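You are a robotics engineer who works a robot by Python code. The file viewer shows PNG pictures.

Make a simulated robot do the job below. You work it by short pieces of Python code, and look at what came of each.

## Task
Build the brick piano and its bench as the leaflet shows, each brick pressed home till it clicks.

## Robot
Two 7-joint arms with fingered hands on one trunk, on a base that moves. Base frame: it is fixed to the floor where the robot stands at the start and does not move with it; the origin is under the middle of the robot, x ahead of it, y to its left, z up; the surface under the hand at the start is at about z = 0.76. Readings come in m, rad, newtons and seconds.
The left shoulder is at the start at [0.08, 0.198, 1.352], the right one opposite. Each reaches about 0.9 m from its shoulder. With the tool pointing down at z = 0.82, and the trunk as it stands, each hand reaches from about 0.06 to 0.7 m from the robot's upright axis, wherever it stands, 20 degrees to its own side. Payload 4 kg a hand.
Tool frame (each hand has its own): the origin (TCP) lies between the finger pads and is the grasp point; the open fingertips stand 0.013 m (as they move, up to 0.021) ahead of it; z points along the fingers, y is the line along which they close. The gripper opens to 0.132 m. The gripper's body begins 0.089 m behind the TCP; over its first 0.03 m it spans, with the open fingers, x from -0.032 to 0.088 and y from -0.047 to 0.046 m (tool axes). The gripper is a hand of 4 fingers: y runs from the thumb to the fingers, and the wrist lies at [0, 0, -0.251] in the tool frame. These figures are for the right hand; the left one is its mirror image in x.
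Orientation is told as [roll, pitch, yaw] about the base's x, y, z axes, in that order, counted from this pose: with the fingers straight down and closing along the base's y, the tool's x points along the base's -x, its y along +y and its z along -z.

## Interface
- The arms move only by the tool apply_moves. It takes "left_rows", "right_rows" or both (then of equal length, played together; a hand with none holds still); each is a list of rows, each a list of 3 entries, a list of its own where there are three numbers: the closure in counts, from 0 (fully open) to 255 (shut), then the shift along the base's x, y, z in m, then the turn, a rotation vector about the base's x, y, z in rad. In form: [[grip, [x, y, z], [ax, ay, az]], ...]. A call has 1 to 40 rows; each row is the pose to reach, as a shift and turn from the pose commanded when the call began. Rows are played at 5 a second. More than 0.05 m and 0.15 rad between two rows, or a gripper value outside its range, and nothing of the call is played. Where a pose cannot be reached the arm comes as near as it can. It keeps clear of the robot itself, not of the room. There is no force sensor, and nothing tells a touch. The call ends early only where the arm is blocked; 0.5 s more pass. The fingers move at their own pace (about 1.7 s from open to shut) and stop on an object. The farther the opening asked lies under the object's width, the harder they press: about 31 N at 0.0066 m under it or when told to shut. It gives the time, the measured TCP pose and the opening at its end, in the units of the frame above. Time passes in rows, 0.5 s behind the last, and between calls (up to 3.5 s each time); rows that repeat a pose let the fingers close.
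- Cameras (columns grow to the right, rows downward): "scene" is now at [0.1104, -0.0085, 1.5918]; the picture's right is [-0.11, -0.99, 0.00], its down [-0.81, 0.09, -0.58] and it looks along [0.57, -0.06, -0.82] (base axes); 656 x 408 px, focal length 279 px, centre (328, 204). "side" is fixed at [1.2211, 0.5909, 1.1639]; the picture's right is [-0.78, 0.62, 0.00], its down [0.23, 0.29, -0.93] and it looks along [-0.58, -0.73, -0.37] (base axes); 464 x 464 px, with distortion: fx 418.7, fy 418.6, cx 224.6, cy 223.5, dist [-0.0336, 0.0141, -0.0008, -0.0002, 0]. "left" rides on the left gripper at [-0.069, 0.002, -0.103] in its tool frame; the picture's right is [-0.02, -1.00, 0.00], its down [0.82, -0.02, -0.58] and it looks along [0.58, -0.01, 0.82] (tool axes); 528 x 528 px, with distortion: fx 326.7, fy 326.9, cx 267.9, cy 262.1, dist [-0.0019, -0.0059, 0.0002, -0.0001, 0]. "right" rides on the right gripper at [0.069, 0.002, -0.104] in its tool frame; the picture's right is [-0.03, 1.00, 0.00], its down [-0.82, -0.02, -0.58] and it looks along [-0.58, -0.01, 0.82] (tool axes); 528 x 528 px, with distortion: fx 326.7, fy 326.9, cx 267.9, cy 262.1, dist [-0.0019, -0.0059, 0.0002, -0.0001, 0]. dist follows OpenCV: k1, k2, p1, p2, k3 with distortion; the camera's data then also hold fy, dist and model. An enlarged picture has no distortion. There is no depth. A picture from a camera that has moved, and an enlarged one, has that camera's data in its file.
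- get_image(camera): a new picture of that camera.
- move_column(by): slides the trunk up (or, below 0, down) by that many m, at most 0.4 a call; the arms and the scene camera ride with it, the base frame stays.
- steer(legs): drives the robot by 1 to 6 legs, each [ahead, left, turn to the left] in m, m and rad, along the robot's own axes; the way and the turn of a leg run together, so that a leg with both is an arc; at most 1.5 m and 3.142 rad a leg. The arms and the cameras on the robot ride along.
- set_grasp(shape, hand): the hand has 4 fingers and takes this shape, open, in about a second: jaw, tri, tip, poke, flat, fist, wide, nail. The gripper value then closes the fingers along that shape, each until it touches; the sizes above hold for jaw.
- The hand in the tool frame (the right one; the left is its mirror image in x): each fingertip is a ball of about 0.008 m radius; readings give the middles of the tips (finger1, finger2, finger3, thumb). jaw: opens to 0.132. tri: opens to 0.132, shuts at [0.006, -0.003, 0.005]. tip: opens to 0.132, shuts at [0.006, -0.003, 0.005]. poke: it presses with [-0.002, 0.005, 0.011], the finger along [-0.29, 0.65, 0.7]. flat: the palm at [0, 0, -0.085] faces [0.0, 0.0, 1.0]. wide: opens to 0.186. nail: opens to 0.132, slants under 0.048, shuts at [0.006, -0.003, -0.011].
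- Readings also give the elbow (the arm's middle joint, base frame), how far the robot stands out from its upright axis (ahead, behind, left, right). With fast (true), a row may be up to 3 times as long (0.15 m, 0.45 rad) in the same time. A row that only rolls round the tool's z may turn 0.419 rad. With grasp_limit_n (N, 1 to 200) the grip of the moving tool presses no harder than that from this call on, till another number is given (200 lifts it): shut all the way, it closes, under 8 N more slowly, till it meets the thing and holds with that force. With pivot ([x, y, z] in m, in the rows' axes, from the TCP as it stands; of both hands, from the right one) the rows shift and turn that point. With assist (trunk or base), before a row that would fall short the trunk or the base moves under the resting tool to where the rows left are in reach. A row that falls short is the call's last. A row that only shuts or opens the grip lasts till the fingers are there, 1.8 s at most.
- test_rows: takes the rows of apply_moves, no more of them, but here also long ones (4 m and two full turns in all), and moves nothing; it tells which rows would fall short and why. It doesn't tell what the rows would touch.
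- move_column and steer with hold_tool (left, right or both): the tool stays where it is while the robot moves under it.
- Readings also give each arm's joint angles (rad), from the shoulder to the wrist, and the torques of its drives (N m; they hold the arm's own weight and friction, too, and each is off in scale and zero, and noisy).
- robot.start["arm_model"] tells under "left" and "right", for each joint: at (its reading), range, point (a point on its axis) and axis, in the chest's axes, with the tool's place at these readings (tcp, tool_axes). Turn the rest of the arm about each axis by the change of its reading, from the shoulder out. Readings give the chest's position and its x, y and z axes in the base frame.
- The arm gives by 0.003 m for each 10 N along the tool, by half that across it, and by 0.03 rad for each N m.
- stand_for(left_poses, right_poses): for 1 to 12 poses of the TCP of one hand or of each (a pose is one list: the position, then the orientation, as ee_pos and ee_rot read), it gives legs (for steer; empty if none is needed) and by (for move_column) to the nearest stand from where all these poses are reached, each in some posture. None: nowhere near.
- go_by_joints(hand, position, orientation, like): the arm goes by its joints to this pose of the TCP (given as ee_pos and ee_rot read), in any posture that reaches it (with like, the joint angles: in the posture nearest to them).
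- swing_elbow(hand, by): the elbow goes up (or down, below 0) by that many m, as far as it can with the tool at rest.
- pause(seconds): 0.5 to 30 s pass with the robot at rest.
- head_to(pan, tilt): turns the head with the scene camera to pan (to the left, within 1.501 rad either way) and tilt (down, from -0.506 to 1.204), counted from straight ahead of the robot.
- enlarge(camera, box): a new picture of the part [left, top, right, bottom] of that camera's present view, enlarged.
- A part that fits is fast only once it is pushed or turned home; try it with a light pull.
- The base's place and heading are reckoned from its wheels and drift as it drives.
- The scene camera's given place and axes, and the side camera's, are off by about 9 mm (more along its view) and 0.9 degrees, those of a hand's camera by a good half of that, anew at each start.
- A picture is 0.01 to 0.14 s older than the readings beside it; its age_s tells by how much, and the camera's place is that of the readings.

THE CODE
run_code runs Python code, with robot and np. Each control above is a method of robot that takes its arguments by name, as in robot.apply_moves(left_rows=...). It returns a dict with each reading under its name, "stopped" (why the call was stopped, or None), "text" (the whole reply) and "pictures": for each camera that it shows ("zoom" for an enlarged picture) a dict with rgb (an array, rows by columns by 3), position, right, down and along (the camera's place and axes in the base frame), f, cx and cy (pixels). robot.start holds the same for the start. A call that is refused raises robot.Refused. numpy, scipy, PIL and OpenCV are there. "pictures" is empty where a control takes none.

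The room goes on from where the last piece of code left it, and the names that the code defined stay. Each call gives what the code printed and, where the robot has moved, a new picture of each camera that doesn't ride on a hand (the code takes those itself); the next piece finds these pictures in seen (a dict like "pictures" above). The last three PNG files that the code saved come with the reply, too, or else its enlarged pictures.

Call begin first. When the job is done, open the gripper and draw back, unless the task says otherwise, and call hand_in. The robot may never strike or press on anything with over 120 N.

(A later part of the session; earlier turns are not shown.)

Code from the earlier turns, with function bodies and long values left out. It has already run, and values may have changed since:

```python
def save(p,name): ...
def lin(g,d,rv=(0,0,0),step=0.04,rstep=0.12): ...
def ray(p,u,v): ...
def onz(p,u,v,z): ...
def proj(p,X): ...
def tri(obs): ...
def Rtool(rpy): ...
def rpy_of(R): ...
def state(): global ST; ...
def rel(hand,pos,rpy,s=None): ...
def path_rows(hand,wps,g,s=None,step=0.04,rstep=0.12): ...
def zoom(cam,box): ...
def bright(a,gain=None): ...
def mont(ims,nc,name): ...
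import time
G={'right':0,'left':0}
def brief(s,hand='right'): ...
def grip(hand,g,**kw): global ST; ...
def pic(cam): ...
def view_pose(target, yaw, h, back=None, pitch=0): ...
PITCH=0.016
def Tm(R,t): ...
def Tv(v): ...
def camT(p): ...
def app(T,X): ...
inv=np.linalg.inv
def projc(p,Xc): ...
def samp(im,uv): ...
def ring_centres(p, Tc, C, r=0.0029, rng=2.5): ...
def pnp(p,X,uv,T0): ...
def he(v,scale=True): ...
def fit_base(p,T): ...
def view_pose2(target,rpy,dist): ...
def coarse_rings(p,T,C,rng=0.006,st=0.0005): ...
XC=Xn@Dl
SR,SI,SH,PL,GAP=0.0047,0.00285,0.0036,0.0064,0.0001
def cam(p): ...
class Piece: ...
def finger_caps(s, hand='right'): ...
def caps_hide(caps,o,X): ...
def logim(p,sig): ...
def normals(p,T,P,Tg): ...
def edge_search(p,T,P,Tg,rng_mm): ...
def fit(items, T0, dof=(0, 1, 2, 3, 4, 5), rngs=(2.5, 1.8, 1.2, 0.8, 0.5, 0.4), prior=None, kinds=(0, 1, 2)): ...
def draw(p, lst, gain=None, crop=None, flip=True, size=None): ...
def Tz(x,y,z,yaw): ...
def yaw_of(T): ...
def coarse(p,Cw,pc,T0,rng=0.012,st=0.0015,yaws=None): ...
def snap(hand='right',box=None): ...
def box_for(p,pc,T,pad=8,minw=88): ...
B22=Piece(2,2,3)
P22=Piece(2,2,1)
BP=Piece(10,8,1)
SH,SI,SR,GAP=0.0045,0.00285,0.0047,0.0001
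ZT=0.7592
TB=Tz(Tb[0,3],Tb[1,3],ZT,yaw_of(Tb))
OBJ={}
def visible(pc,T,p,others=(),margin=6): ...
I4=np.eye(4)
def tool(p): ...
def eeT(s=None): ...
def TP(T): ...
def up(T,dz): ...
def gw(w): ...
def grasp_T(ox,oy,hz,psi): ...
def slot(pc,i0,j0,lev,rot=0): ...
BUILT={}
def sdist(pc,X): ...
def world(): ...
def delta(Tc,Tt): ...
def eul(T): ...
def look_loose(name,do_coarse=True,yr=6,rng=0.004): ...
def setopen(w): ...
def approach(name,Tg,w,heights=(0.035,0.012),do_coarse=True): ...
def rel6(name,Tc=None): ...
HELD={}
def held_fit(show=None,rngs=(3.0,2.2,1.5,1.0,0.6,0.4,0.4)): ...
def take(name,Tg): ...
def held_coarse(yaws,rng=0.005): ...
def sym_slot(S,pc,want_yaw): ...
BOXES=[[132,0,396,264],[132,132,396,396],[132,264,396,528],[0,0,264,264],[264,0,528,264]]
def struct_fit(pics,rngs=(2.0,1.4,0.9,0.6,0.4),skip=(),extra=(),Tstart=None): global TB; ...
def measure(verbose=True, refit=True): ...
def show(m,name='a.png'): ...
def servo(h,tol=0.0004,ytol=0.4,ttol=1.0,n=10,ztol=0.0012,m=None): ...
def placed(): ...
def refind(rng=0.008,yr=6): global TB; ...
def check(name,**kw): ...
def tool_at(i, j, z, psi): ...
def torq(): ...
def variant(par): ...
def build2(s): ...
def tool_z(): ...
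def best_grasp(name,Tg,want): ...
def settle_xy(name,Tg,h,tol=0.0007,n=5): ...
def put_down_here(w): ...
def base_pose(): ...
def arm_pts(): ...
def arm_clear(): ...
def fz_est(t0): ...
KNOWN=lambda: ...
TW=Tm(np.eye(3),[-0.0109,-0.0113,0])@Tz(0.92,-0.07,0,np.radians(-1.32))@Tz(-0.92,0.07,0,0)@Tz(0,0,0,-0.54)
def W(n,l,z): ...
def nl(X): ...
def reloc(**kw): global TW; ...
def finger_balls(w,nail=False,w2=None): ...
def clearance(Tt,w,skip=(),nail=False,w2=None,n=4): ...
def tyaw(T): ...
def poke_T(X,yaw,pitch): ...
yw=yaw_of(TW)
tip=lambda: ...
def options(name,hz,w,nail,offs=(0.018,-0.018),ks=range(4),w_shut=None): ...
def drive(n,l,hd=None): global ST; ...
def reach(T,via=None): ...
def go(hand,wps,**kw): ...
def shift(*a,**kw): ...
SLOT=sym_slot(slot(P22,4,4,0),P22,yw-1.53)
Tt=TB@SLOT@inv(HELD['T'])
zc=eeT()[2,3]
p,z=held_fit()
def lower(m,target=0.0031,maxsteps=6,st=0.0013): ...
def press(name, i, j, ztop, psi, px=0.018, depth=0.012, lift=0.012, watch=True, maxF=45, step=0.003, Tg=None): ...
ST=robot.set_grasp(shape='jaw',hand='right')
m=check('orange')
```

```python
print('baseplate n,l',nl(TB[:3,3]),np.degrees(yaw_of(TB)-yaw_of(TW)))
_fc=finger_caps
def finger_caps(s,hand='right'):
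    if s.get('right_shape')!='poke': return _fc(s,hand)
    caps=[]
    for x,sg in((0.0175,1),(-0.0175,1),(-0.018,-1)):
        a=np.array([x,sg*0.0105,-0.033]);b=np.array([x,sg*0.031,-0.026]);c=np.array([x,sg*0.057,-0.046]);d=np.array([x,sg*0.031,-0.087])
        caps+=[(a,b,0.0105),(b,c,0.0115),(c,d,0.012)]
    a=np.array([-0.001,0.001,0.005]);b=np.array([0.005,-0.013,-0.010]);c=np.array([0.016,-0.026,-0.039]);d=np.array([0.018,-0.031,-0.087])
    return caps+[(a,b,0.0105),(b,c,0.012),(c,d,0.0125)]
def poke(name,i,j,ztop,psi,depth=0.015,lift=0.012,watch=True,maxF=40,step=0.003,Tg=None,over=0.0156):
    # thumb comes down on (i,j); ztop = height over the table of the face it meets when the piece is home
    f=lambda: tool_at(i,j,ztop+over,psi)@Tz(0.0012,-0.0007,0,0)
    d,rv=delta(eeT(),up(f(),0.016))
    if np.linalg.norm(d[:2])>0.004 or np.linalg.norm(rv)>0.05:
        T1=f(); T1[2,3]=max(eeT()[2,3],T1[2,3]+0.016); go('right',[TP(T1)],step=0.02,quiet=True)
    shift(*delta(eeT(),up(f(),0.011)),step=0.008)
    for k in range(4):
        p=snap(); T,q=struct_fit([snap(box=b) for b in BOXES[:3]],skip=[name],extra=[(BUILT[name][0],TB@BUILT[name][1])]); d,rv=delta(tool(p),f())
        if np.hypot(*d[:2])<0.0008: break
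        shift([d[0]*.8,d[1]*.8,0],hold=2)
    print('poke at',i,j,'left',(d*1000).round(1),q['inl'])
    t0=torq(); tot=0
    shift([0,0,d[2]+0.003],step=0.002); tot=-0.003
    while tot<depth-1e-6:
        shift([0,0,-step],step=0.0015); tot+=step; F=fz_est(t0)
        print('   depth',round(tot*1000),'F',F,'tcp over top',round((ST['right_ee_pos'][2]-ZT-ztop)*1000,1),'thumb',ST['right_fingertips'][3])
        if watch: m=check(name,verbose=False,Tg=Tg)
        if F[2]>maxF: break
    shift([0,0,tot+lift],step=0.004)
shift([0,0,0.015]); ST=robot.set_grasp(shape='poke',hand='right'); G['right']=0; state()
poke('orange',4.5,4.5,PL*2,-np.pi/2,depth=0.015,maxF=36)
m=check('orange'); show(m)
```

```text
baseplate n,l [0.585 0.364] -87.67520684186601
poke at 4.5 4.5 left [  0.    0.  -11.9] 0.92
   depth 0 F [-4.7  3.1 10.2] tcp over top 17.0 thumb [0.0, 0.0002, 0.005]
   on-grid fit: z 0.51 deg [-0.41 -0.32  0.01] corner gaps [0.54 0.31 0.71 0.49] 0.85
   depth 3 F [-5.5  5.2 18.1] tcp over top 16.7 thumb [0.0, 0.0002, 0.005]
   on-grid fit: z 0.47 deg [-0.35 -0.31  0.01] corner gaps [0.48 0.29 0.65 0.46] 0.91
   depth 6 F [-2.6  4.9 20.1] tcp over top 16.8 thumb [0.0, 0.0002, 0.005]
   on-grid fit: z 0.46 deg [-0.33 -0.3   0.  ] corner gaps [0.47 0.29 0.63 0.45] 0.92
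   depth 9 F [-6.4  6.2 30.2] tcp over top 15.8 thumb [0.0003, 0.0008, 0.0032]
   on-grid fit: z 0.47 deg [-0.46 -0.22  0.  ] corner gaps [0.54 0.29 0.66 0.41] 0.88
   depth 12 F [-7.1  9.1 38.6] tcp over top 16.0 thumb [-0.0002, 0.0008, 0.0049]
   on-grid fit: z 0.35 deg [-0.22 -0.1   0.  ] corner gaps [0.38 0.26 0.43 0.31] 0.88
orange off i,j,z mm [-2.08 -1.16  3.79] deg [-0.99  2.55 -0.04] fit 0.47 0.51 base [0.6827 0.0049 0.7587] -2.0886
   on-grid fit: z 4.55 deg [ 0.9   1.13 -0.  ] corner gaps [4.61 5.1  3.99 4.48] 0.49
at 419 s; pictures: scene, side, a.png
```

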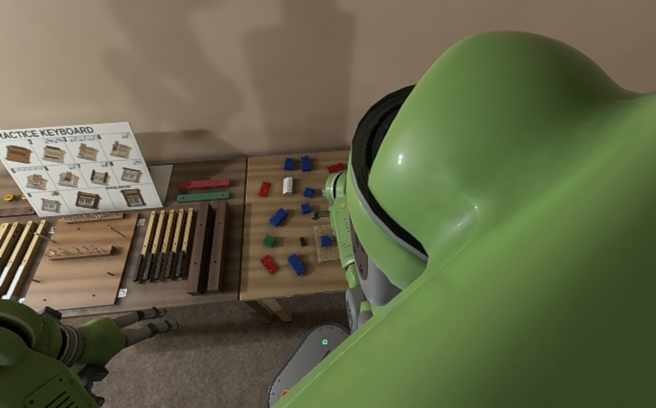

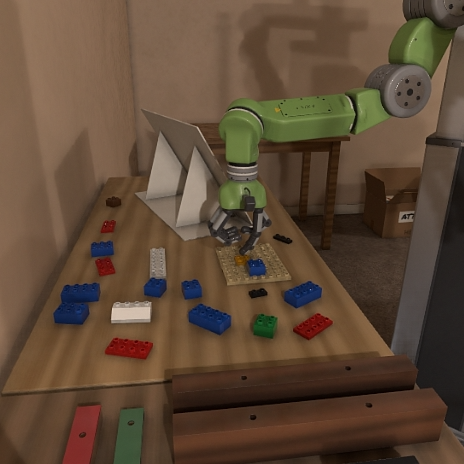

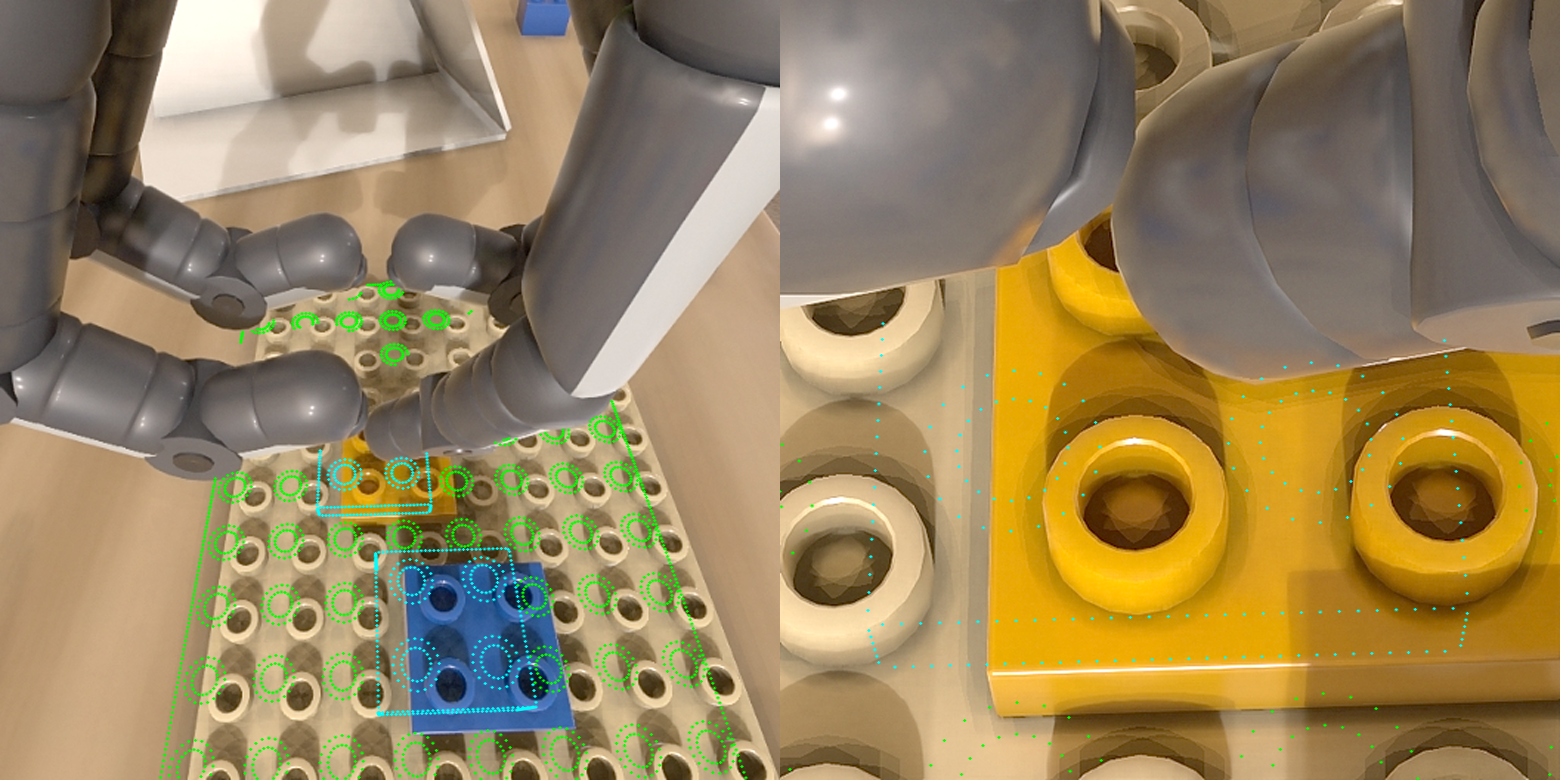

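```python
refind(rng=0.012); m=check('orange'); print('baseplate n,l',nl(TB[:3,3]))
def base_now(name=None):
    p=snap(); T,q=struct_fit([snap(box=b) for b in BOXES[:2]],rngs=(3,2,1.2,0.7,0.4)); return p,T,q
f=lambda: tool_at(4.5,4.5,PL*2+0.0156,-np.pi/2)@Tz(0.0012,-0.0007,0,0)
shift(*delta(m['Tw'],up(f(),0.008)),step=0.004); p,T,q=base_now(); d,_=delta(tool(p),f()); shift(d+[0,0,0.003],step=0.002); t0=torq()
def log(tag):
    p,T,q=base_now(); print(tag,'base',(app(inv(TW),T[:3,3])*1000).round(1),'tool',(app(inv(TW),tool(p)[:3,3])*1000).round(1),'chest',(app(inv(TW),ST['chest position'])*1000).round(1),'F',fz_est(t0),q['inl'])
log('start')
for k in range(4): shift([0,0,-0.0035],step=0.001); log('down')
for k in range(7): shift([0,0,0.003],step=0.001); log('up')
save(snap(),'a.png')
```

```text
refind [0.6787 0.0109 0.7592] -2.0886
orange off i,j,z mm [ 0.21 -0.08 -0.01] deg [-0.26 -0.47  0.04] fit 0.92 0.93 base [0.6788 0.0112 0.7602] -2.0905
   on-grid fit: z 0.4 deg [-0.3  -0.14  0.  ] corner gaps [0.45 0.28 0.52 0.36] 0.9
baseplate n,l [0.578 0.368]
start base [578.  368.1 757.8] tool [592.6 370.5 789.4] chest [ 122.3  433.3 1411.1] F [-0. -0. -0.] 0.88
down base [578.6 368.3 760.2] tool [593.4 370.9 788.9] chest [ 121.6  431.3 1410.5] F [-4.   2.2 11. ] 0.88
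down base [578.1 367.6 760.2] tool [593.3 370.  788.8] chest [ 122.1  432.2 1410.8] F [-4.2  2.2 15.9] 0.89
down base [579.2 367.1 759.5] tool [595.2 369.5 787.9] chest [ 119.6  432.9 1410. ] F [-2.9  2.  20.7] 0.89
down base [578.2 368.  759.5] tool [594.  370.9 788.2] chest [ 118.2  432.6 1410. ] F [-5.6  2.8 28.4] 0.89
up base [578.6 368.5 760.5] tool [595.3 370.4 789.4] chest [ 119.8  432.8 1410.3] F [-7.1  1.5 27. ] 0.86
up base [578.6 367.  760.5] tool [595.5 368.7 790.1] chest [ 119.5  431.9 1410. ] F [-4.4  0.5 20.9] 0.86
up base [578.5 367.2 760.4] tool [595.4 368.5 790. ] chest [ 121.7  431.1 1411. ] F [-2.3 -0.5 13.5] 0.86
up base [577.4 369.  759.6] tool [594.7 370.4 789.8] chest [ 121.2  432.3 1410.3] F [-0.8  2.4 10.7] 0.87
up base [575.7 368.7 758.9] tool [593.8 370.  790.3] chest [ 121.5  432.2 1410.3] F [-2.   2.8  4.3] 0.88
up base [574.6 368.5 758.8] tool [592.  370.2 792.4] chest [ 121.5  432.1 1410.3] F [-0.8 -0.4  0.6] 0.89
up base [574.  368.3 760.9] tool [592.  369.7 798.1] chest [ 121.5  432.1 1410.3] F [-0.7 -0.8 -0.4] 0.89
at 433 s; pictures: scene, side, a.png
```

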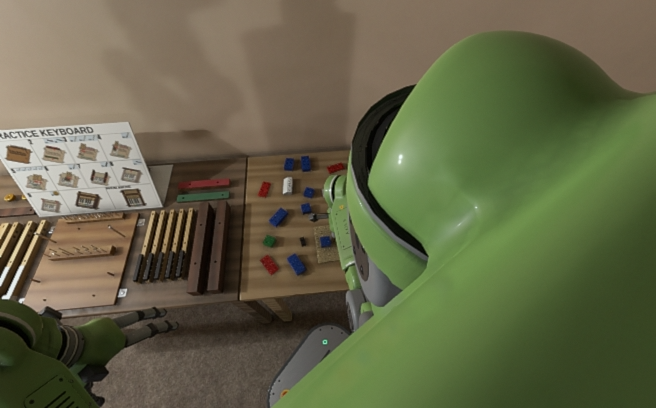

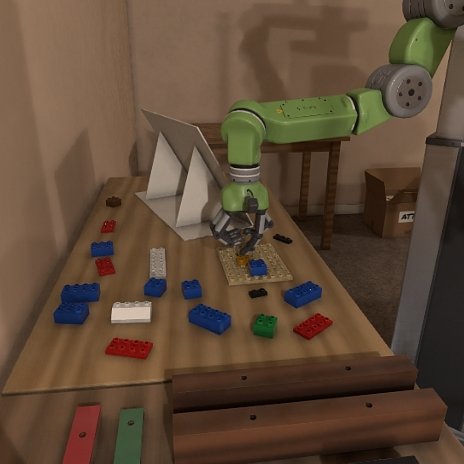

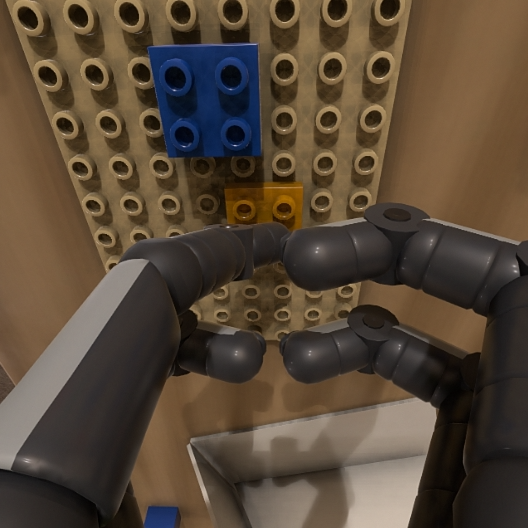

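```python
p,T,q=base_now(); d,_=delta(tool(p),f()); shift(d+[0,0,0.003],step=0.002); shift([0,0,-0.002],step=0.001)
dn=TW[:3,:3]@[0.026,-0.002,0]; shift(dn,step=0.003); TB=Tm(np.eye(3),dn)@TB
shift([0,0,0.03],step=0.003); ST=robot.set_grasp(shape='jaw',hand='right'); G['right']=0; state()
refind(rng=0.008,yr=10); m=check('orange'); print('baseplate n,l',nl(TB[:3,3]),np.degrees(yaw_of(TB)-yaw_of(TW))); show(m)
options('b22c',0.0205,0.044,False,w_shut=0.0)
```

```text
refind [ 0.6952 -0.0005  0.7592] -2.0951
orange off i,j,z mm [ 0.27  0.03 -0.21] deg [ 0.16 -0.29  0.24] fit 0.9 0.96 base [ 0.6951 -0.0003  0.76  ] -2.0927
   on-grid fit: z 0.28 deg [0.06 0.06 0.  ] corner gaps [0.28 0.31 0.24 0.28] 0.92
baseplate n,l [0.598 0.367] -87.71586477474374
0 0.018 99.7 [('table', 5.3), ('b22b', 8.7), ('base', 19.0), ('slope', 26.2)] [('table', 5.3), ('b24b', 21.9)]
0 -0.018 99.7 [('b22b', -1.0), ('table', 5.3), ('base', 15.1), ('white', 30.3)] [('table', 5.3), ('b22b', 11.2)]
1 0.018 -170.3 [('table', 5.3), ('base', 12.7), ('b24b', 14.0), ('b22b', 33.1)] [('table', 5.3), ('base', 12.5)]
1 -0.018 -170.3 [('b22b', -2.8), ('table', 5.3), ('b24b', 14.0), ('white', 28.1)] [('b22b', 3.4), ('table', 5.3)]
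2 0.018 -80.3 [('b22b', -1.0), ('table', 5.3), ('base', 15.1), ('white', 30.3)] [('table', 5.3), ('b22b', 11.2)]
2 -0.018 -80.3 [('table', 5.3), ('b22b', 8.7), ('base', 19.0), ('slope', 26.2)] [('table', 5.3), ('b24b', 21.9)]
3 0.018 9.7 [('b22b', -2.8), ('table', 5.3), ('b24b', 14.0), ('white', 28.1)] [('b22b', 3.4), ('table', 5.3)]
3 -0.018 9.7 [('table', 5.3), ('base', 12.7), ('b24b', 14.0), ('b22b', 33.1)] [('table', 5.3), ('base', 12.5)]
at 441 s; pictures: scene, side, a.png
```

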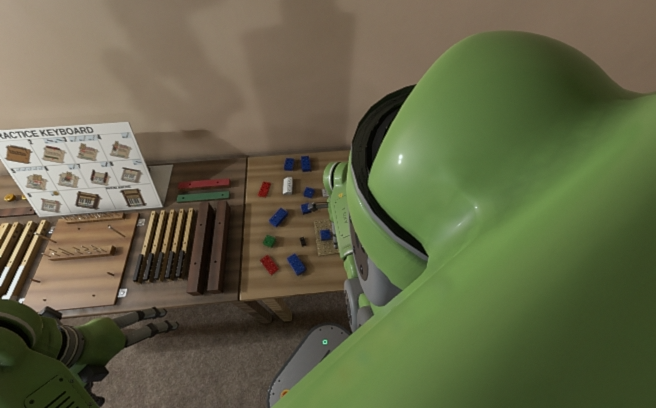

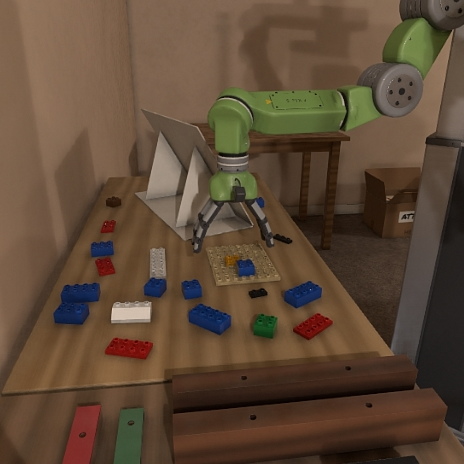

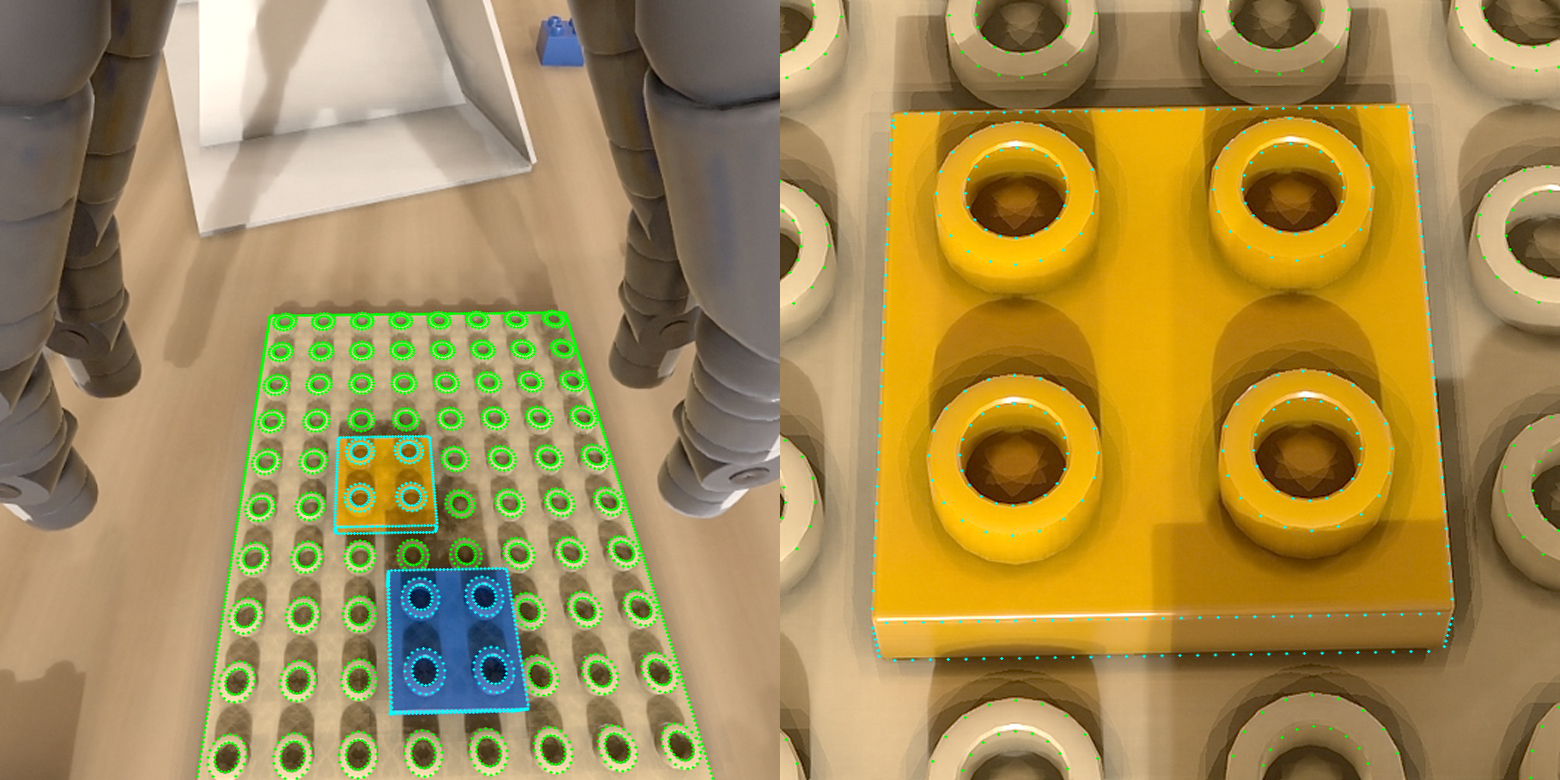

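```python
lib6='''
def shape(s):
    global ST
    if ST['right_shape']!=s: ST=robot.set_grasp(shape=s,hand='right'); G['right']=0
def travel(T,zsafe,step=0.03,rstep=0.12,via=(),turn=None):
    # up, across (with the turn taken the way round that passes the table's forward direction), down
    Tc=eeT(); z=max(zsafe,Tc[2,3],T[2,3]); y0,y1=np.radians(tyaw(Tc)),np.radians(tyaw(T)); r0=rpy_of(Tc[:3,:3]); r1=rpy_of(T[:3,:3])
    wps=[]
    if z-Tc[2,3]>0.002: wps.append(([*Tc[:2,3],z],r0))
    pts=[Tc[:2,3]]+[W(n,l,0)[:2] for n,l in via]+[T[:2,3]]; L=np.r_[0,np.cumsum([np.linalg.norm(b-a)+1e-6 for a,b in zip(pts,pts[1:])])]
    for u in sorted(set([*(L[1:]/L[-1]),0.25,0.5,0.75])):
        xy=[np.interp(u*L[-1],L,[q[k] for q in pts]) for k in(0,1)]
        wps.append(([*xy,z],[r0[0]+(r1[0]-r0[0])*u,r0[1]+(r1[1]-r0[1])*u,yaw_of(TW)+y0+(y1-y0)*u]))
    if z-T[2,3]>0.002: wps.append(TP(T))
    go('right',wps,step=step,rstep=rstep,quiet=True); state()
def line_up(name,Tg,w,nail,zsafe=0.88,via=(),h0=0.04,tol=0.0007):
    travel(up(OBJ[name][1]@Tg,0.075 if nail else 0.06),zsafe,via=via)
    shape('nail' if nail else 'jaw'); setopen(w)
    p,z,T=approach(name,Tg,w,heights=(h0,0.02)); arm_clear()
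    c=clearance(T@Tg,w,skip=[name],nail=nail); print('clearance',c)
    assert min(v for k,v in c if k!='table')>0.5
    shift(*delta(tool(p),up(T@Tg,0.003)),step=0.005)
    p,z,T,d=settle_xy(name,Tg,0.003,tol=tol)
    shift([0,0,d[2]-0.003],step=0.002); p,z,T=look_loose(name,False); d,rv=delta(tool(p),T@Tg); print('at grasp',(d*1000).round(1))
    if abs(d[2])>0.001: shift([0,0,d[2]*0.8],step=0.002)
def close_on(name,Tg,limit,g=255,wait=4):
    grip('right',g,grasp_limit_n=limit)
    for k in range(wait): state()
    print('shut',ST['right_grip_width'],ST['right_fingertips']); take(name,Tg)
    p,z=held_fit(); a=draw(z,[(HELD['pc'],inv(XC)@HELD['T'],(255,255,0))],size=520)
    for dz in(0.003,0.003,0.006):
        shift([0,0,dz],step=0.002); p,z=held_fit()
    ST_=robot.pause(seconds=2); p,z=held_fit(); print('underside over table mm',round(((tool(p)@HELD['T'])[2,3]-ZT)*1000,1))
    mont([a,draw(z,[(HELD['pc'],inv(XC)@HELD['T'],(255,255,0))],size=520),draw(p,[],size=520)],3,'a.png')
def top_z(): return ZT+max([PL]+[T[2,3]+pc.h for pc,T in BUILT.values()])+SH
def carry(S,want,via=(),h=0.014,zmin=None,wopen=None):
    global SLOT
    SLOT=sym_slot(S,HELD['pc'],yaw_of(TW)+np.radians(want)); Tt=TB@SLOT@inv(HELD['T']); nail=ST['right_shape']=='nail'
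    print('place yaw',tyaw(Tt))
    under=(eeT()@HELD['T'])[2,3]-eeT()[2,3]; zs=max(top_z()+0.012,ZT+0.04,zmin or 0)-under
    shift([0,0,min(0.03,max(0.001,zs-eeT()[2,3]))],step=0.008)
    Th=up(Tt,0.03); Th[2,3]=max(Th[2,3],zs); travel(Th,zs,step=0.02,rstep=0.09,via=via)
    p,z=held_fit(); refind(rng=0.006,yr=3); m=measure()
    Tt=m['T']@SLOT@inv(HELD['T'])
    tips=np.array(ST['right_fingertips']); w1=tips[0,1]-tips[3,1]-0.016; w2=tips[1,1]-tips[2,1]-0.016
    print('clearance held',clearance(up(Tt,0.003),w1,nail=nail,w2=w2),'open',clearance(up(Tt,0.003),wopen,nail=nail) if wopen else '')
    shift(*delta(m['Tw'],up(Tt,h)),step=0.008); m=measure(); show(m); return m
def lower(m,target=0.0033,maxsteps=6,st=0.0013,maxF=5):
    t0=torq(); tot=0
    for k in range(maxsteps):
        c=-0.5*m['e'].copy(); c[2]=-st
        if np.hypot(*m['e'][:2])<0.0003 or m['e'][2]<0.004: c[:2]=0
        shift(m['T'][:3,:3]@c,step=0.001,hold=1); tot+=st; m=measure(); F=fz_est(t0); print('   cmd',round(tot*1000,1),'F',F)
        if m['e'][2]<target or F[2]>maxF: break
    m['F']=F[2]; return m
def release(m,w,lift=0.028):
    if m['F']>3: shift([0,0,min(0.003,m['F']*0.00025)],step=0.001)
    grip('right',gw(w)); state(); n=placed()
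    shift([0,0,lift],step=0.005); refind(rng=0.004,yr=2); m=check(n,Tg=Tz(0,0,0.003,0)); show(m); return m
def unload(depth,lift,k=0.25):
    global ST
    r=eeT()[:3,3]-arm_pts()[1]; r[2]=0; r/=np.linalg.norm(r); rows=[]
    n=int(np.ceil(depth/0.0015))
    for a in range(1,n+1): rows.append([G['right'],(r*k*depth*a/n+[0,0,depth*a/n]).tolist(),[0,0,0]])
    for a in range(1,int(np.ceil(lift/0.003))+1): rows.append([G['right'],(r*k*depth+[0,0,depth+min(lift,a*0.003)]).tolist(),[0,0,0]])
    ST=robot.apply_moves(right_rows=rows+[rows[-1]]); assert not ST['stopped']
def poke(name,i,j,ztop,psi,depth=0.018,lift=0.014,watch=True,maxF=36,step=0.003,Tg=None,over=0.017,rise=0.003):
    f=lambda: tool_at(i,j,ztop+over,psi)@Tz(0.0012,-0.0007,0,0)
    if ST['right_shape']!='poke':
        if eeT()[2,3]<top_z()+0.035: shift([0,0,top_z()+0.035-eeT()[2,3]],step=0.01)
        shape('poke')
    d,rv=delta(eeT(),up(f(),0.016))
    if np.linalg.norm(d[:2])>0.004 or np.linalg.norm(rv)>0.05:
        T1=f(); T1[2,3]=max(eeT()[2,3],T1[2,3]+0.014); travel(T1,0,step=0.02)
    shift(*delta(eeT(),up(f(),0.0075+rise)),step=0.008)
    for k in range(4):
        p=snap(); T,q=struct_fit([snap(box=b) for b in BOXES[:3]],skip=[name],extra=[(BUILT[name][0],TB@BUILT[name][1])],rngs=(3,2,1.2,0.7,0.4)); d,rv=delta(tool(p),f())
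        assert q['inl']>0.6,q
        if np.hypot(*d[:2])<0.0008: break
        shift([d[0]*.8,d[1]*.8,0],hold=2)
    print('poke at',i,j,'left',(d*1000).round(1),q['inl'])
    t0=torq(); shift([0,0,d[2]+rise],step=0.002); tot=-rise
    while tot<depth-1e-6:
        shift([0,0,-step],step=0.0015); tot+=step; F=fz_est(t0)
        print('   depth',round(tot*1000),'F',F,'tcp over top',round((ST['right_ee_pos'][2]-ZT-ztop)*1000,1))
        if watch: m=check(name,verbose=False,Tg=Tg)
        if F[2]>maxF: break
    unload(max(tot,0.002),lift); refind(rng=0.007,yr=3); print('baseplate n,l',nl(TB[:3,3]),round(np.degrees(yaw_of(TB)-yaw_of(TW))+90,1))
def inspect(name,psi=None,h=0.03):
    pc,S=BUILT[name]
    if eeT()[2,3]<top_z()+0.03: shift([0,0,top_z()+0.03-eeT()[2,3]],step=0.01)
    shape('jaw')
    if G['right']>60: grip('right',0)
    if psi is not None:
        travel(tool_at(S[0,3]/PITCH+4.5,S[1,3]/PITCH+3.5,max(S[2,3]+pc.h+h,top_z()-ZT+0.025),psi)@Tz(0.015,0,0,0),0)
    state(); m=check(name,Tg=I4,rngs=(2,1.4,1.0,0.6,0.4,0.4)); show(m); return m
'''
open('lib6.py','w').write(lib6); exec(lib6)
Tg=grasp_T(0,0,0.0205,0)@Tz(-0.018,0,0,0)
line_up('b22c',Tg,0.044,False,zsafe=0.84)
close_on('b22c',Tg,10)
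```

```text
Traceback (most recent call last):
  File "code63", line 100, in <module>
    line_up('b22c',Tg,0.044,False,zsafe=0.84)
    ~~~~~~~^^^^^^^^^^^^^^^^^^^^^^^^^^^^^^^^^^
  File "code54", line 3, in go
    s=_go(hand,wps,**kw)
  File "code12", line 13, in go
    raise RuntimeError(t)
RuntimeError: right hand would fall short: row 28, 29 (row 28: joint 7 at its end (1 is at the shoulder); short by 0.003 m and 2.827 rad; another posture of the arm reaches the last pose; with assist the robot looks for a place from which the rows are in reach)
right fingertips at the last pose, as now bent (base frame): [[0.776, 0.059, 0.835], [0.79, 0.093, 0.834], [0.926, 0.036, 0.834], [0.912, 0.002, 0.834]]
at 441 s; pictures: scene, side
```

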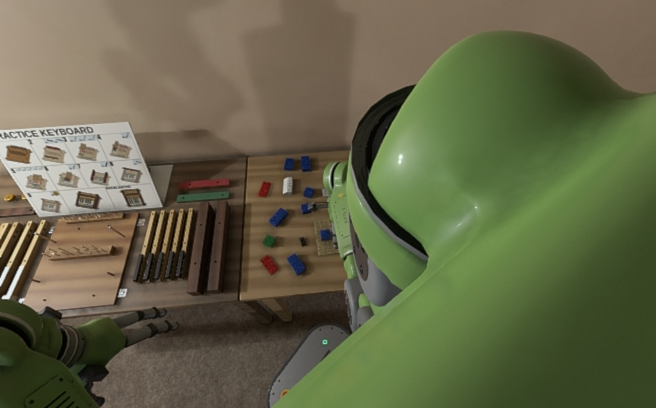

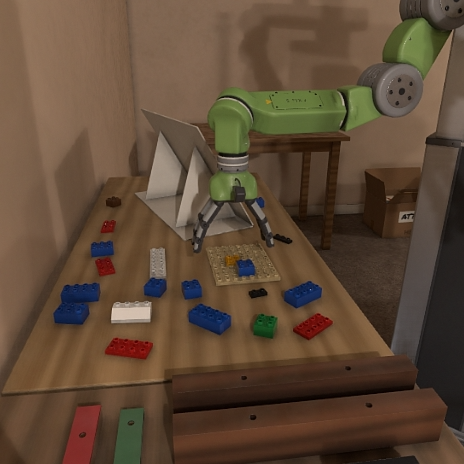

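```python
_go2=go
def go(hand,wps,**kw):
    wps=list(wps)
    while wps:
        n=len(wps)
        while n>1:
            rows=path_rows(hand,wps[:n],0,step=kw.get('step',0.04),rstep=kw.get('rstep',0.12))
            if len(rows)<=40 and max(np.linalg.norm(r[2]) for r in rows)<2.6: break
            n-=1
        s=_go2(hand,wps[:n],**kw); wps=wps[n:]
    return s
line_up('b22c',Tg,0.044,False,zsafe=0.84)
close_on('b22c',Tg,10)
```

```text
b22c [0.8439 0.0302 0.7592] 1.1765 {'n': 356, 'inl': 0.97, 'med': 0.035}
b22c [0.844  0.0316 0.7592] 1.1753 {'n': 355, 'inl': 0.97, 'med': 0.023}
arm axis to leaflet 0.266 seg 4 pts(n,l,z) [[0.32, 0.353, 1.415], [0.301, 0.346, 1.249], [0.425, 0.39, 1.138], [0.702, 0.488, 1.049]]
clearance [('table', 5.3), ('b22b', 9.3), ('base', 18.5), ('slope', 27.1)]
b22c [0.8452 0.0315 0.7593] 1.1745 {'n': 355, 'inl': 0.99, 'med': 0.044}
left [ 0.3  0.2 -0.5] [ 2. -4. -4.]
b22c [0.8436 0.0312 0.7595] 1.1775 {'n': 355, 'inl': 0.93, 'med': 0.093}
at grasp [-0.9  1.  -0.4]
shut 0.018 [[0.0178, 0.0219, 0.0054], [-0.019, 0.0053, 0.0032], [-0.0176, -0.0054, 0.0061], [0.0193, -0.0198, 0.0051]]
held: tool in piece mm [17.74 -1.57 18.75] deg [-1.68 -0.18  0.19] {'n': 332, 'inl': 0.99, 'med': 0.018} w 0.018
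held: tool in piece mm [17.71 -1.57 18.87] deg [-1.71 -0.26  0.19] {'n': 332, 'inl': 0.98, 'med': 0.022} w 0.018
held: tool in piece mm [17.71 -1.57 18.86] deg [-1.71 -0.27  0.18] {'n': 332, 'inl': 0.98, 'med': 0.022} w 0.018
held: tool in piece mm [17.71 -1.57 18.85] deg [-1.71 -0.23  0.19] {'n': 332, 'inl': 0.98, 'med': 0.02} w 0.018
held: tool in piece mm [17.71 -1.57 18.85] deg [-1.71 -0.23  0.18] {'n': 332, 'inl': 0.98, 'med': 0.02} w 0.018
underside over table mm 14.1
at 464 s; pictures: scene, side, a.png
```

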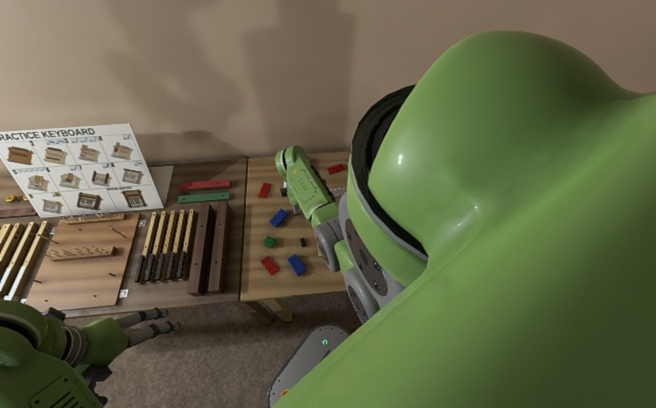

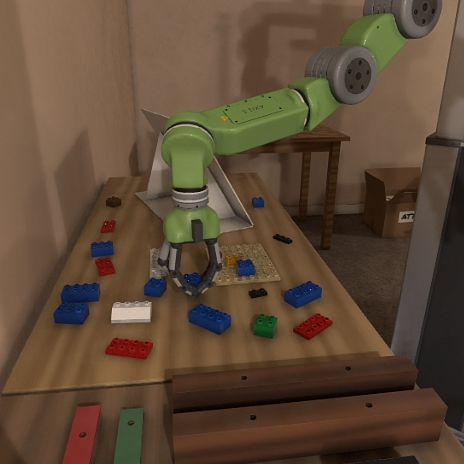

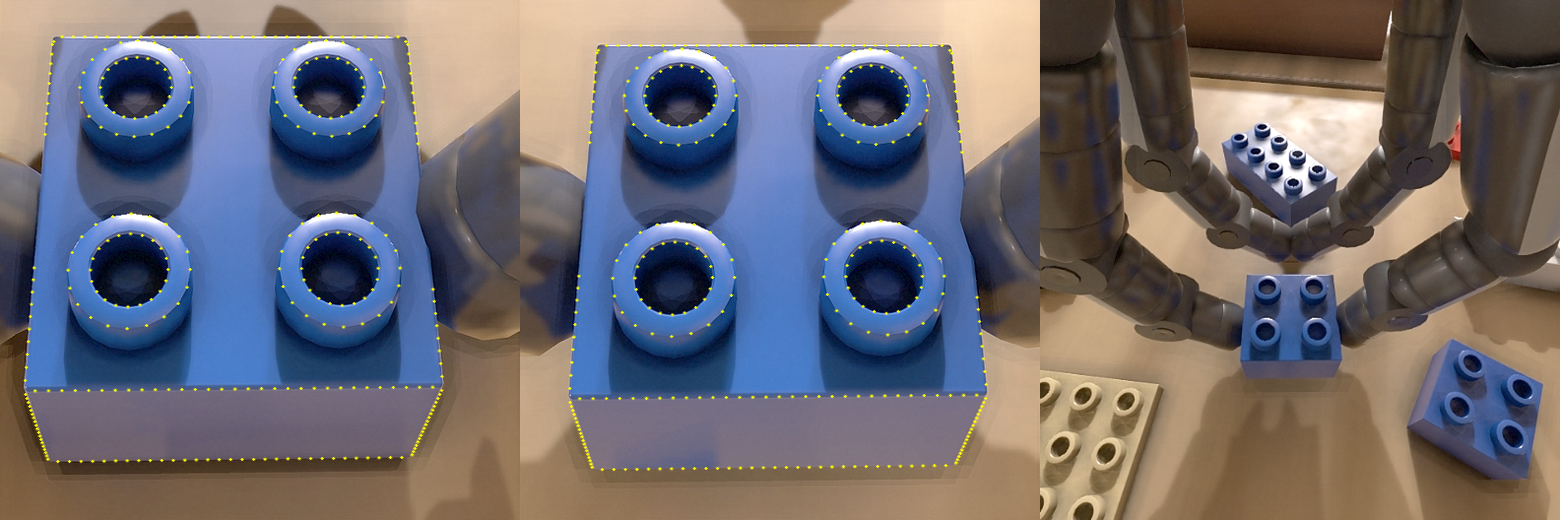

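```python
m=carry(slot(B22,7,3,0),0,wopen=0.042)
m=servo(0.0062,tol=0.0005,m=m); m=lower(m); show(m)
```

```text
place yaw 2.5
held: tool in piece mm [17.68 -1.56 18.85] deg [-1.57 -0.2   0.17] {'n': 332, 'inl': 0.93, 'med': 0.025} w 0.018
refind [ 0.6951 -0.0003  0.7592] -2.0927
off i,j,z mm [-0.08 -2.63 34.55] deg [-0.22 -0.05 -0.09] fit 0.9 0.93 base [ 0.6955 -0.0008  0.7594] -2.092 tcp-in-piece [17.7 -1.6 18.8]
clearance held [('base', 2.3), ('orange', 7.8), ('table', 12.6), ('b22a', 36.7)] open [('base', 1.6), ('orange', 3.0), ('table', 12.4), ('b22a', 30.1)]
off i,j,z mm [-0.58  1.09 13.84] deg [ 0.03 -0.05 -0.2 ] fit 0.87 0.92 base [ 0.6962 -0.0013  0.7599] -2.0924 tcp-in-piece [17.7 -1.6 18.8]
off i,j,z mm [-0.4   0.73  6.76] deg [ 0.11 -0.   -0.16] fit 0.86 0.95 base [ 0.6958 -0.0023  0.7593] -2.0917 tcp-in-piece [17.7 -1.6 18.8]
off i,j,z mm [-0.22 -1.78  9.2 ] deg [ 0.04 -0.3  -0.09] fit 0.57 0.94 base [ 0.6962 -0.0018  0.7574] -2.0949 tcp-in-piece [17.7 -1.6 18.8]
off i,j,z mm [0.71 0.94 4.48] deg [ 0.05  0.34 -0.34] fit 0.6 0.95 base [ 0.6948 -0.0015  0.7585] -2.0894 tcp-in-piece [17.7 -1.6 18.8]
off i,j,z mm [-0.22  1.09  5.51] deg [0.02 0.01 0.41] fit 0.86 0.94 base [ 0.6954 -0.002   0.7603] -2.094 tcp-in-piece [17.7 -1.6 18.8]
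off i,j,z mm [0.21 0.41 6.4 ] deg [-0.02 -0.07 -0.14] fit 0.85 0.95 base [ 0.6952 -0.0003  0.7589] -2.0923 tcp-in-piece [17.7 -1.6 18.8]
off i,j,z mm [ 0.14 -0.55  4.61] deg [0.25 0.16 0.15] fit 0.64 0.95 base [ 0.6957 -0.0017  0.76  ] -2.0971 tcp-in-piece [17.7 -1.6 18.8]
   cmd 1.3 F [-3.1  2.7  6. ]
at 476 s; pictures: scene, side, a.png
```

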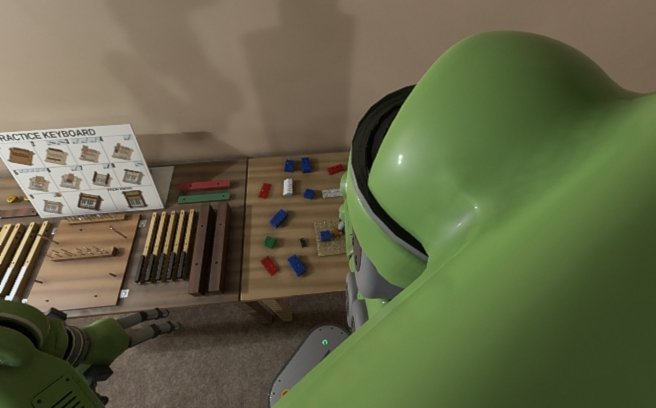

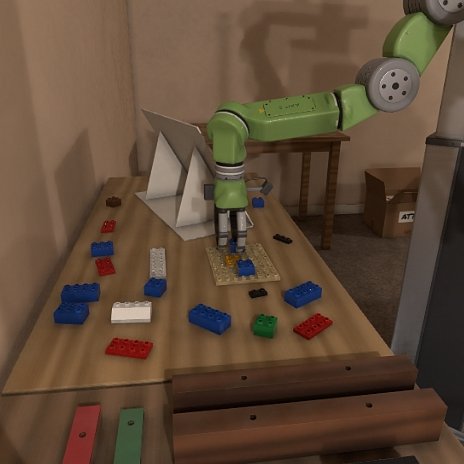

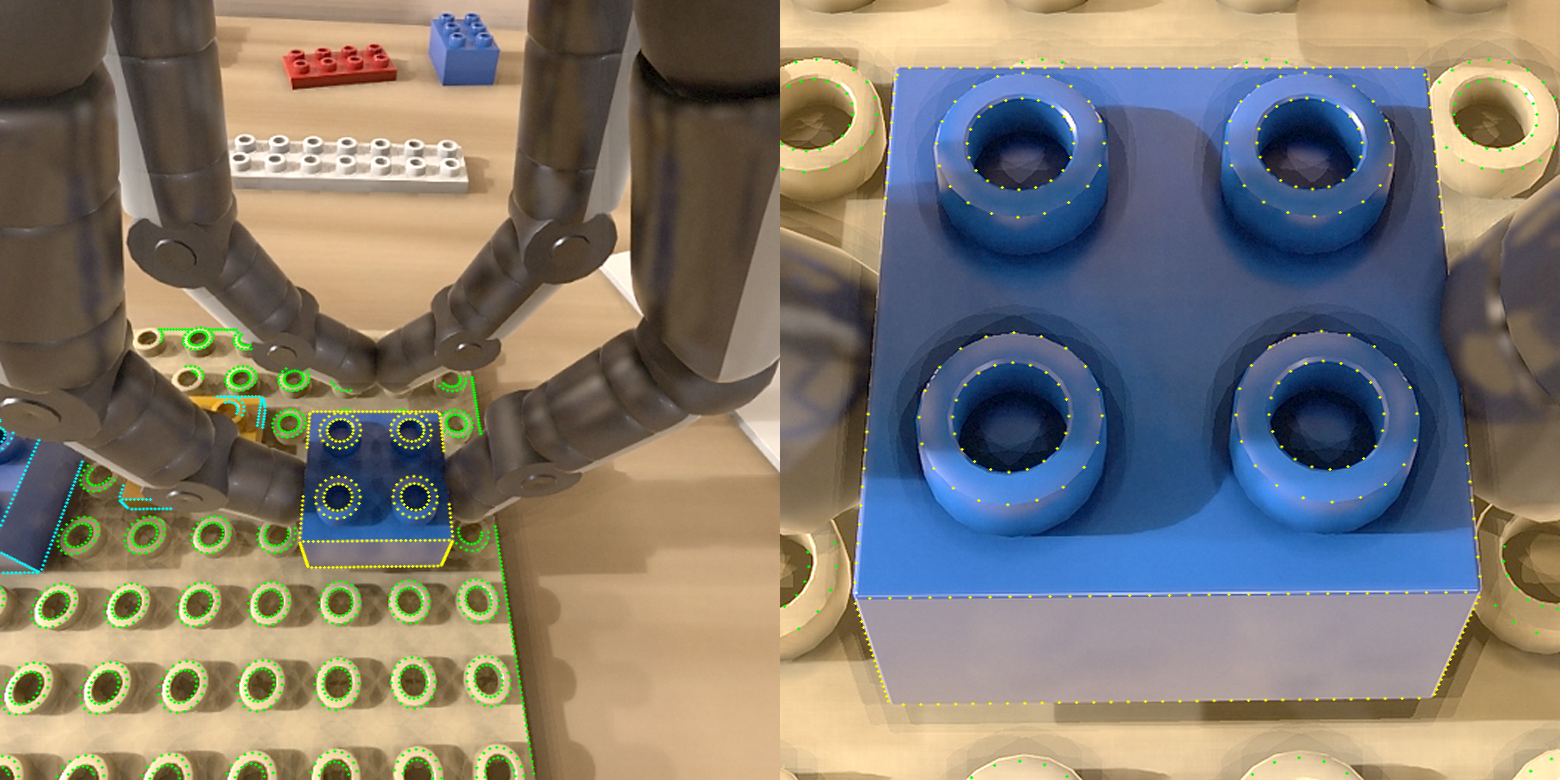

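```python
def struct_fit(pics,rngs=None,skip=(),extra=(),Tstart=None,rng=0.003):
    global TB
    Cw=inv(cam(pics[0])); Tw=tool(pics[0]); T=TB if Tstart is None else Tstart
    parts=[(BP,I4)]+[v for k,v in BUILT.items() if k not in skip]
    def mk(T):
        items=[]
        for p in pics:
            for n,(pc,Tp) in enumerate(parts):
                oth=[(q,T@Tq) for m,(q,Tq) in enumerate(parts) if m!=n and m!=0]+list(extra)
                if HELD: oth.append((HELD['pc'],Tw@HELD['T']))
                items.append((p,Cw,pc,Tp,oth))
        return items
    items=mk(T); o=np.arange(-rng,rng+1e-9,0.0005); off=np.array([[a,b,c] for a in o for b in o for c in(-0.0016,-0.0008,0,0.0008,0.0016)]); sc=np.zeros(len(off)); per={}
    for p,_,pc,Tp,oth in items:
        ok=visible(pc,Cw@T@Tp,p,[(q,Cw@Tq) for q,Tq in oth]); per.setdefault(id(p),[p,[],[]]); per[id(p)][1].append(app(T@Tp,pc.P[ok])); per[id(p)][2].append(pc.T[ok]@(T@Tp)[:3,:3].T)
    for p,Ps,Ts in per.values():
        Ps=np.concatenate(Ps);Ts=np.concatenate(Ts)
        if len(Ps)<10: continue
        wgt=len(Ps); k=max(1,len(Ps)//400); Ps=Ps[::k];Ts=Ts[::k]
        gy,gx=np.gradient(logim(p,1.2),axis=(0,1)); uv,nr=normals(p,Cw,Ps,Ts); q=projc(p,app(Cw,Ps[None]+off[:,None]))
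        iu=np.clip(np.rint(q[...,0]).astype(int),0,527); iv=np.clip(np.rint(q[...,1]).astype(int),0,527)
        sc+=wgt*np.sqrt(np.linalg.norm(gx[iv,iu]*nr[None,:,0,None]+gy[iv,iu]*nr[None,:,1,None],axis=-1)).mean(1)
    T=Tm(np.eye(3),off[sc.argmax()])@T
    T,q=fit(mk(T),T,rngs=(1.0,0.7,0.5,0.4),prior=[0,0,0,20,20,0])
    TB=Tz(T[0,3],T[1,3],ZT,yaw_of(T)); return T,q
t0_=time.time(); m=measure(); print(time.time()-t0_); m=measure(); show(m)
```

```text
off i,j,z mm [ 0.04 -1.01  5.29] deg [ 0.02 -0.04 -0.1 ] fit 0.84 0.95 base [ 0.696  -0.0019  0.7595] -2.093 tcp-in-piece [17.7 -1.6 18.8]
6.193045616149902
off i,j,z mm [ 0.03 -1.02  5.3 ] deg [ 0.01 -0.04 -0.1 ] fit 0.85 0.95 base [ 0.696  -0.0019  0.7595] -2.0931 tcp-in-piece [17.7 -1.6 18.8]
at 476 s; pictures: a.png
```

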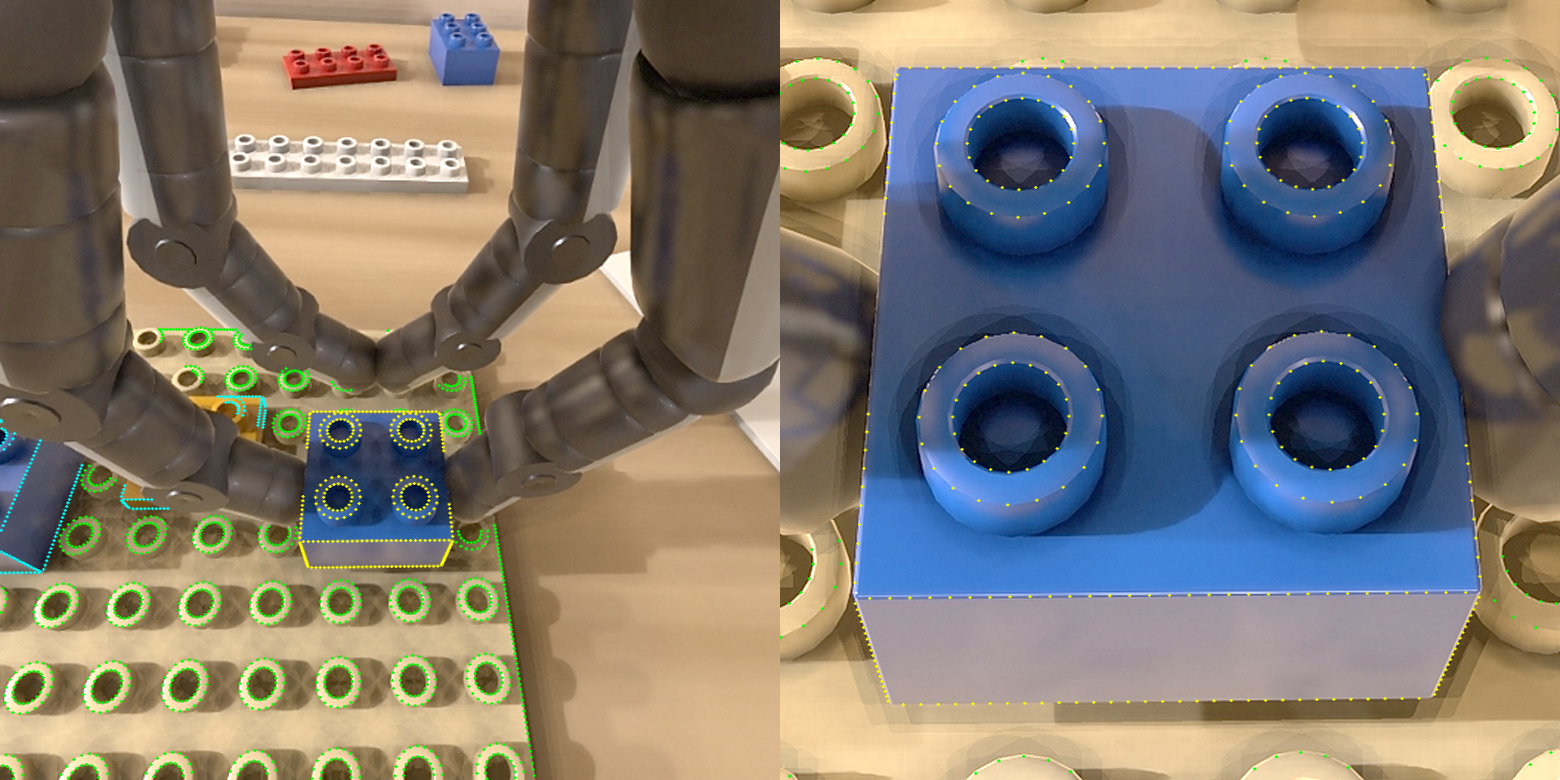

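```python
m=lower(m,maxF=14)
assert m['e'][2]<0.0036
m=release(m,0.040)
assert m['e'][2]<0.0038 and np.hypot(*m['e'][:2])<0.001
poke('b22c',7.5,3.5,PL*4,0,Tg=Tz(0,0,0.001,0))
m=inspect('b22c',psi=0)
```

```text
off i,j,z mm [-0.43 -0.07  4.1 ] deg [-0.04 -0.03 -0.1 ] fit 0.86 0.95 base [ 0.6951 -0.0022  0.7597] -2.0947 tcp-in-piece [17.7 -1.6 18.8]
   cmd 1.3 F [ 1.6  0.  -1.3]
off i,j,z mm [-0.03  0.11  3.37] deg [-0.37 -0.01  0.04] fit 0.86 0.95 base [ 0.6956 -0.0023  0.7601] -2.0939 tcp-in-piece [17.7 -1.6 18.8]
   cmd 2.6 F [ 1.7  0.  -1. ]
off i,j,z mm [-0.02  0.11  3.21] deg [ 0.07 -1.07  0.03] fit 0.85 0.95 base [ 0.6956 -0.0023  0.7601] -2.0939 tcp-in-piece [17.7 -1.9 18.7]
   cmd 3.9 F [ 1.6 -1.   0.6]
refind [0.6976 0.0017 0.7592] -2.1026
b22c off i,j,z mm [-0.02  0.08  3.31] deg [ 0.12 -0.91  0.02] fit 0.88 0.94 base [0.6969 0.0022 0.7606] -2.0957
   on-grid fit: z 3.44 deg [-0.95 -0.03 -0.  ] corner gaps [3.7  3.18 3.71 3.19] 0.95
poke at 7.5 3.5 left [ -0.3   0.1 -10.3] 0.9
   depth 0 F [-1.1  0.3  4.4] tcp over top 18.8
   on-grid fit: z 3.41 deg [-0.63 -0.14  0.03] corner gaps [3.54 3.2  3.62 3.28] 0.94
   depth 3 F [-1.9  1.5 11.1] tcp over top 17.8
   on-grid fit: z 2.93 deg [-2.2  -0.34  0.1 ] corner gaps [3.44 2.24 3.63 2.42] 0.94
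   depth 6 F [-2.1  3.4 14.6] tcp over top 16.5
   on-grid fit: z 0.35 deg [ 0.09 -1.67 -0.  ] corner gaps [-0.14 -0.08  0.78  0.83] 0.87
   depth 9 F [-3.4  1.5 18.5] tcp over top 16.2
   on-grid fit: z 0.22 deg [ 0.11 -0.06 -0.  ] corner gaps [0.18 0.24 0.21 0.27] 0.93
   depth 12 F [-3.9  6.4 31.4] tcp over top 16.5
   on-grid fit: z 0.19 deg [ 0.11 -0.08 -0.  ] corner gaps [0.14 0.2  0.19 0.25] 0.93
   depth 15 F [-5.3  2.7 32.4] tcp over top 15.8
   on-grid fit: z 0.2 deg [ 0.02 -0.06 -0.  ] corner gaps [0.18 0.19 0.21 0.23] 0.94
   depth 18 F [-9.1  8.1 45.6] tcp over top 15.8
   on-grid fit: z 0.24 deg [ 0.09 -0.05 -0.  ] corner gaps [0.2  0.25 0.23 0.27] 0.94
refind [0.7024 0.0066 0.7592] -2.0938
baseplate n,l [0.601 0.376] 2.2
b22c off i,j,z mm [ 0.08  0.3  -0.2 ] deg [-0.01  0.04 -0.34] fit 0.8 0.55 base [0.7035 0.0064 0.7605] -2.0924
   on-grid fit: z 0.15 deg [0.11 0.15 0.  ] corner gaps [0.16 0.23 0.08 0.14] 0.55
at 502 s; pictures: scene, side, a.png
```

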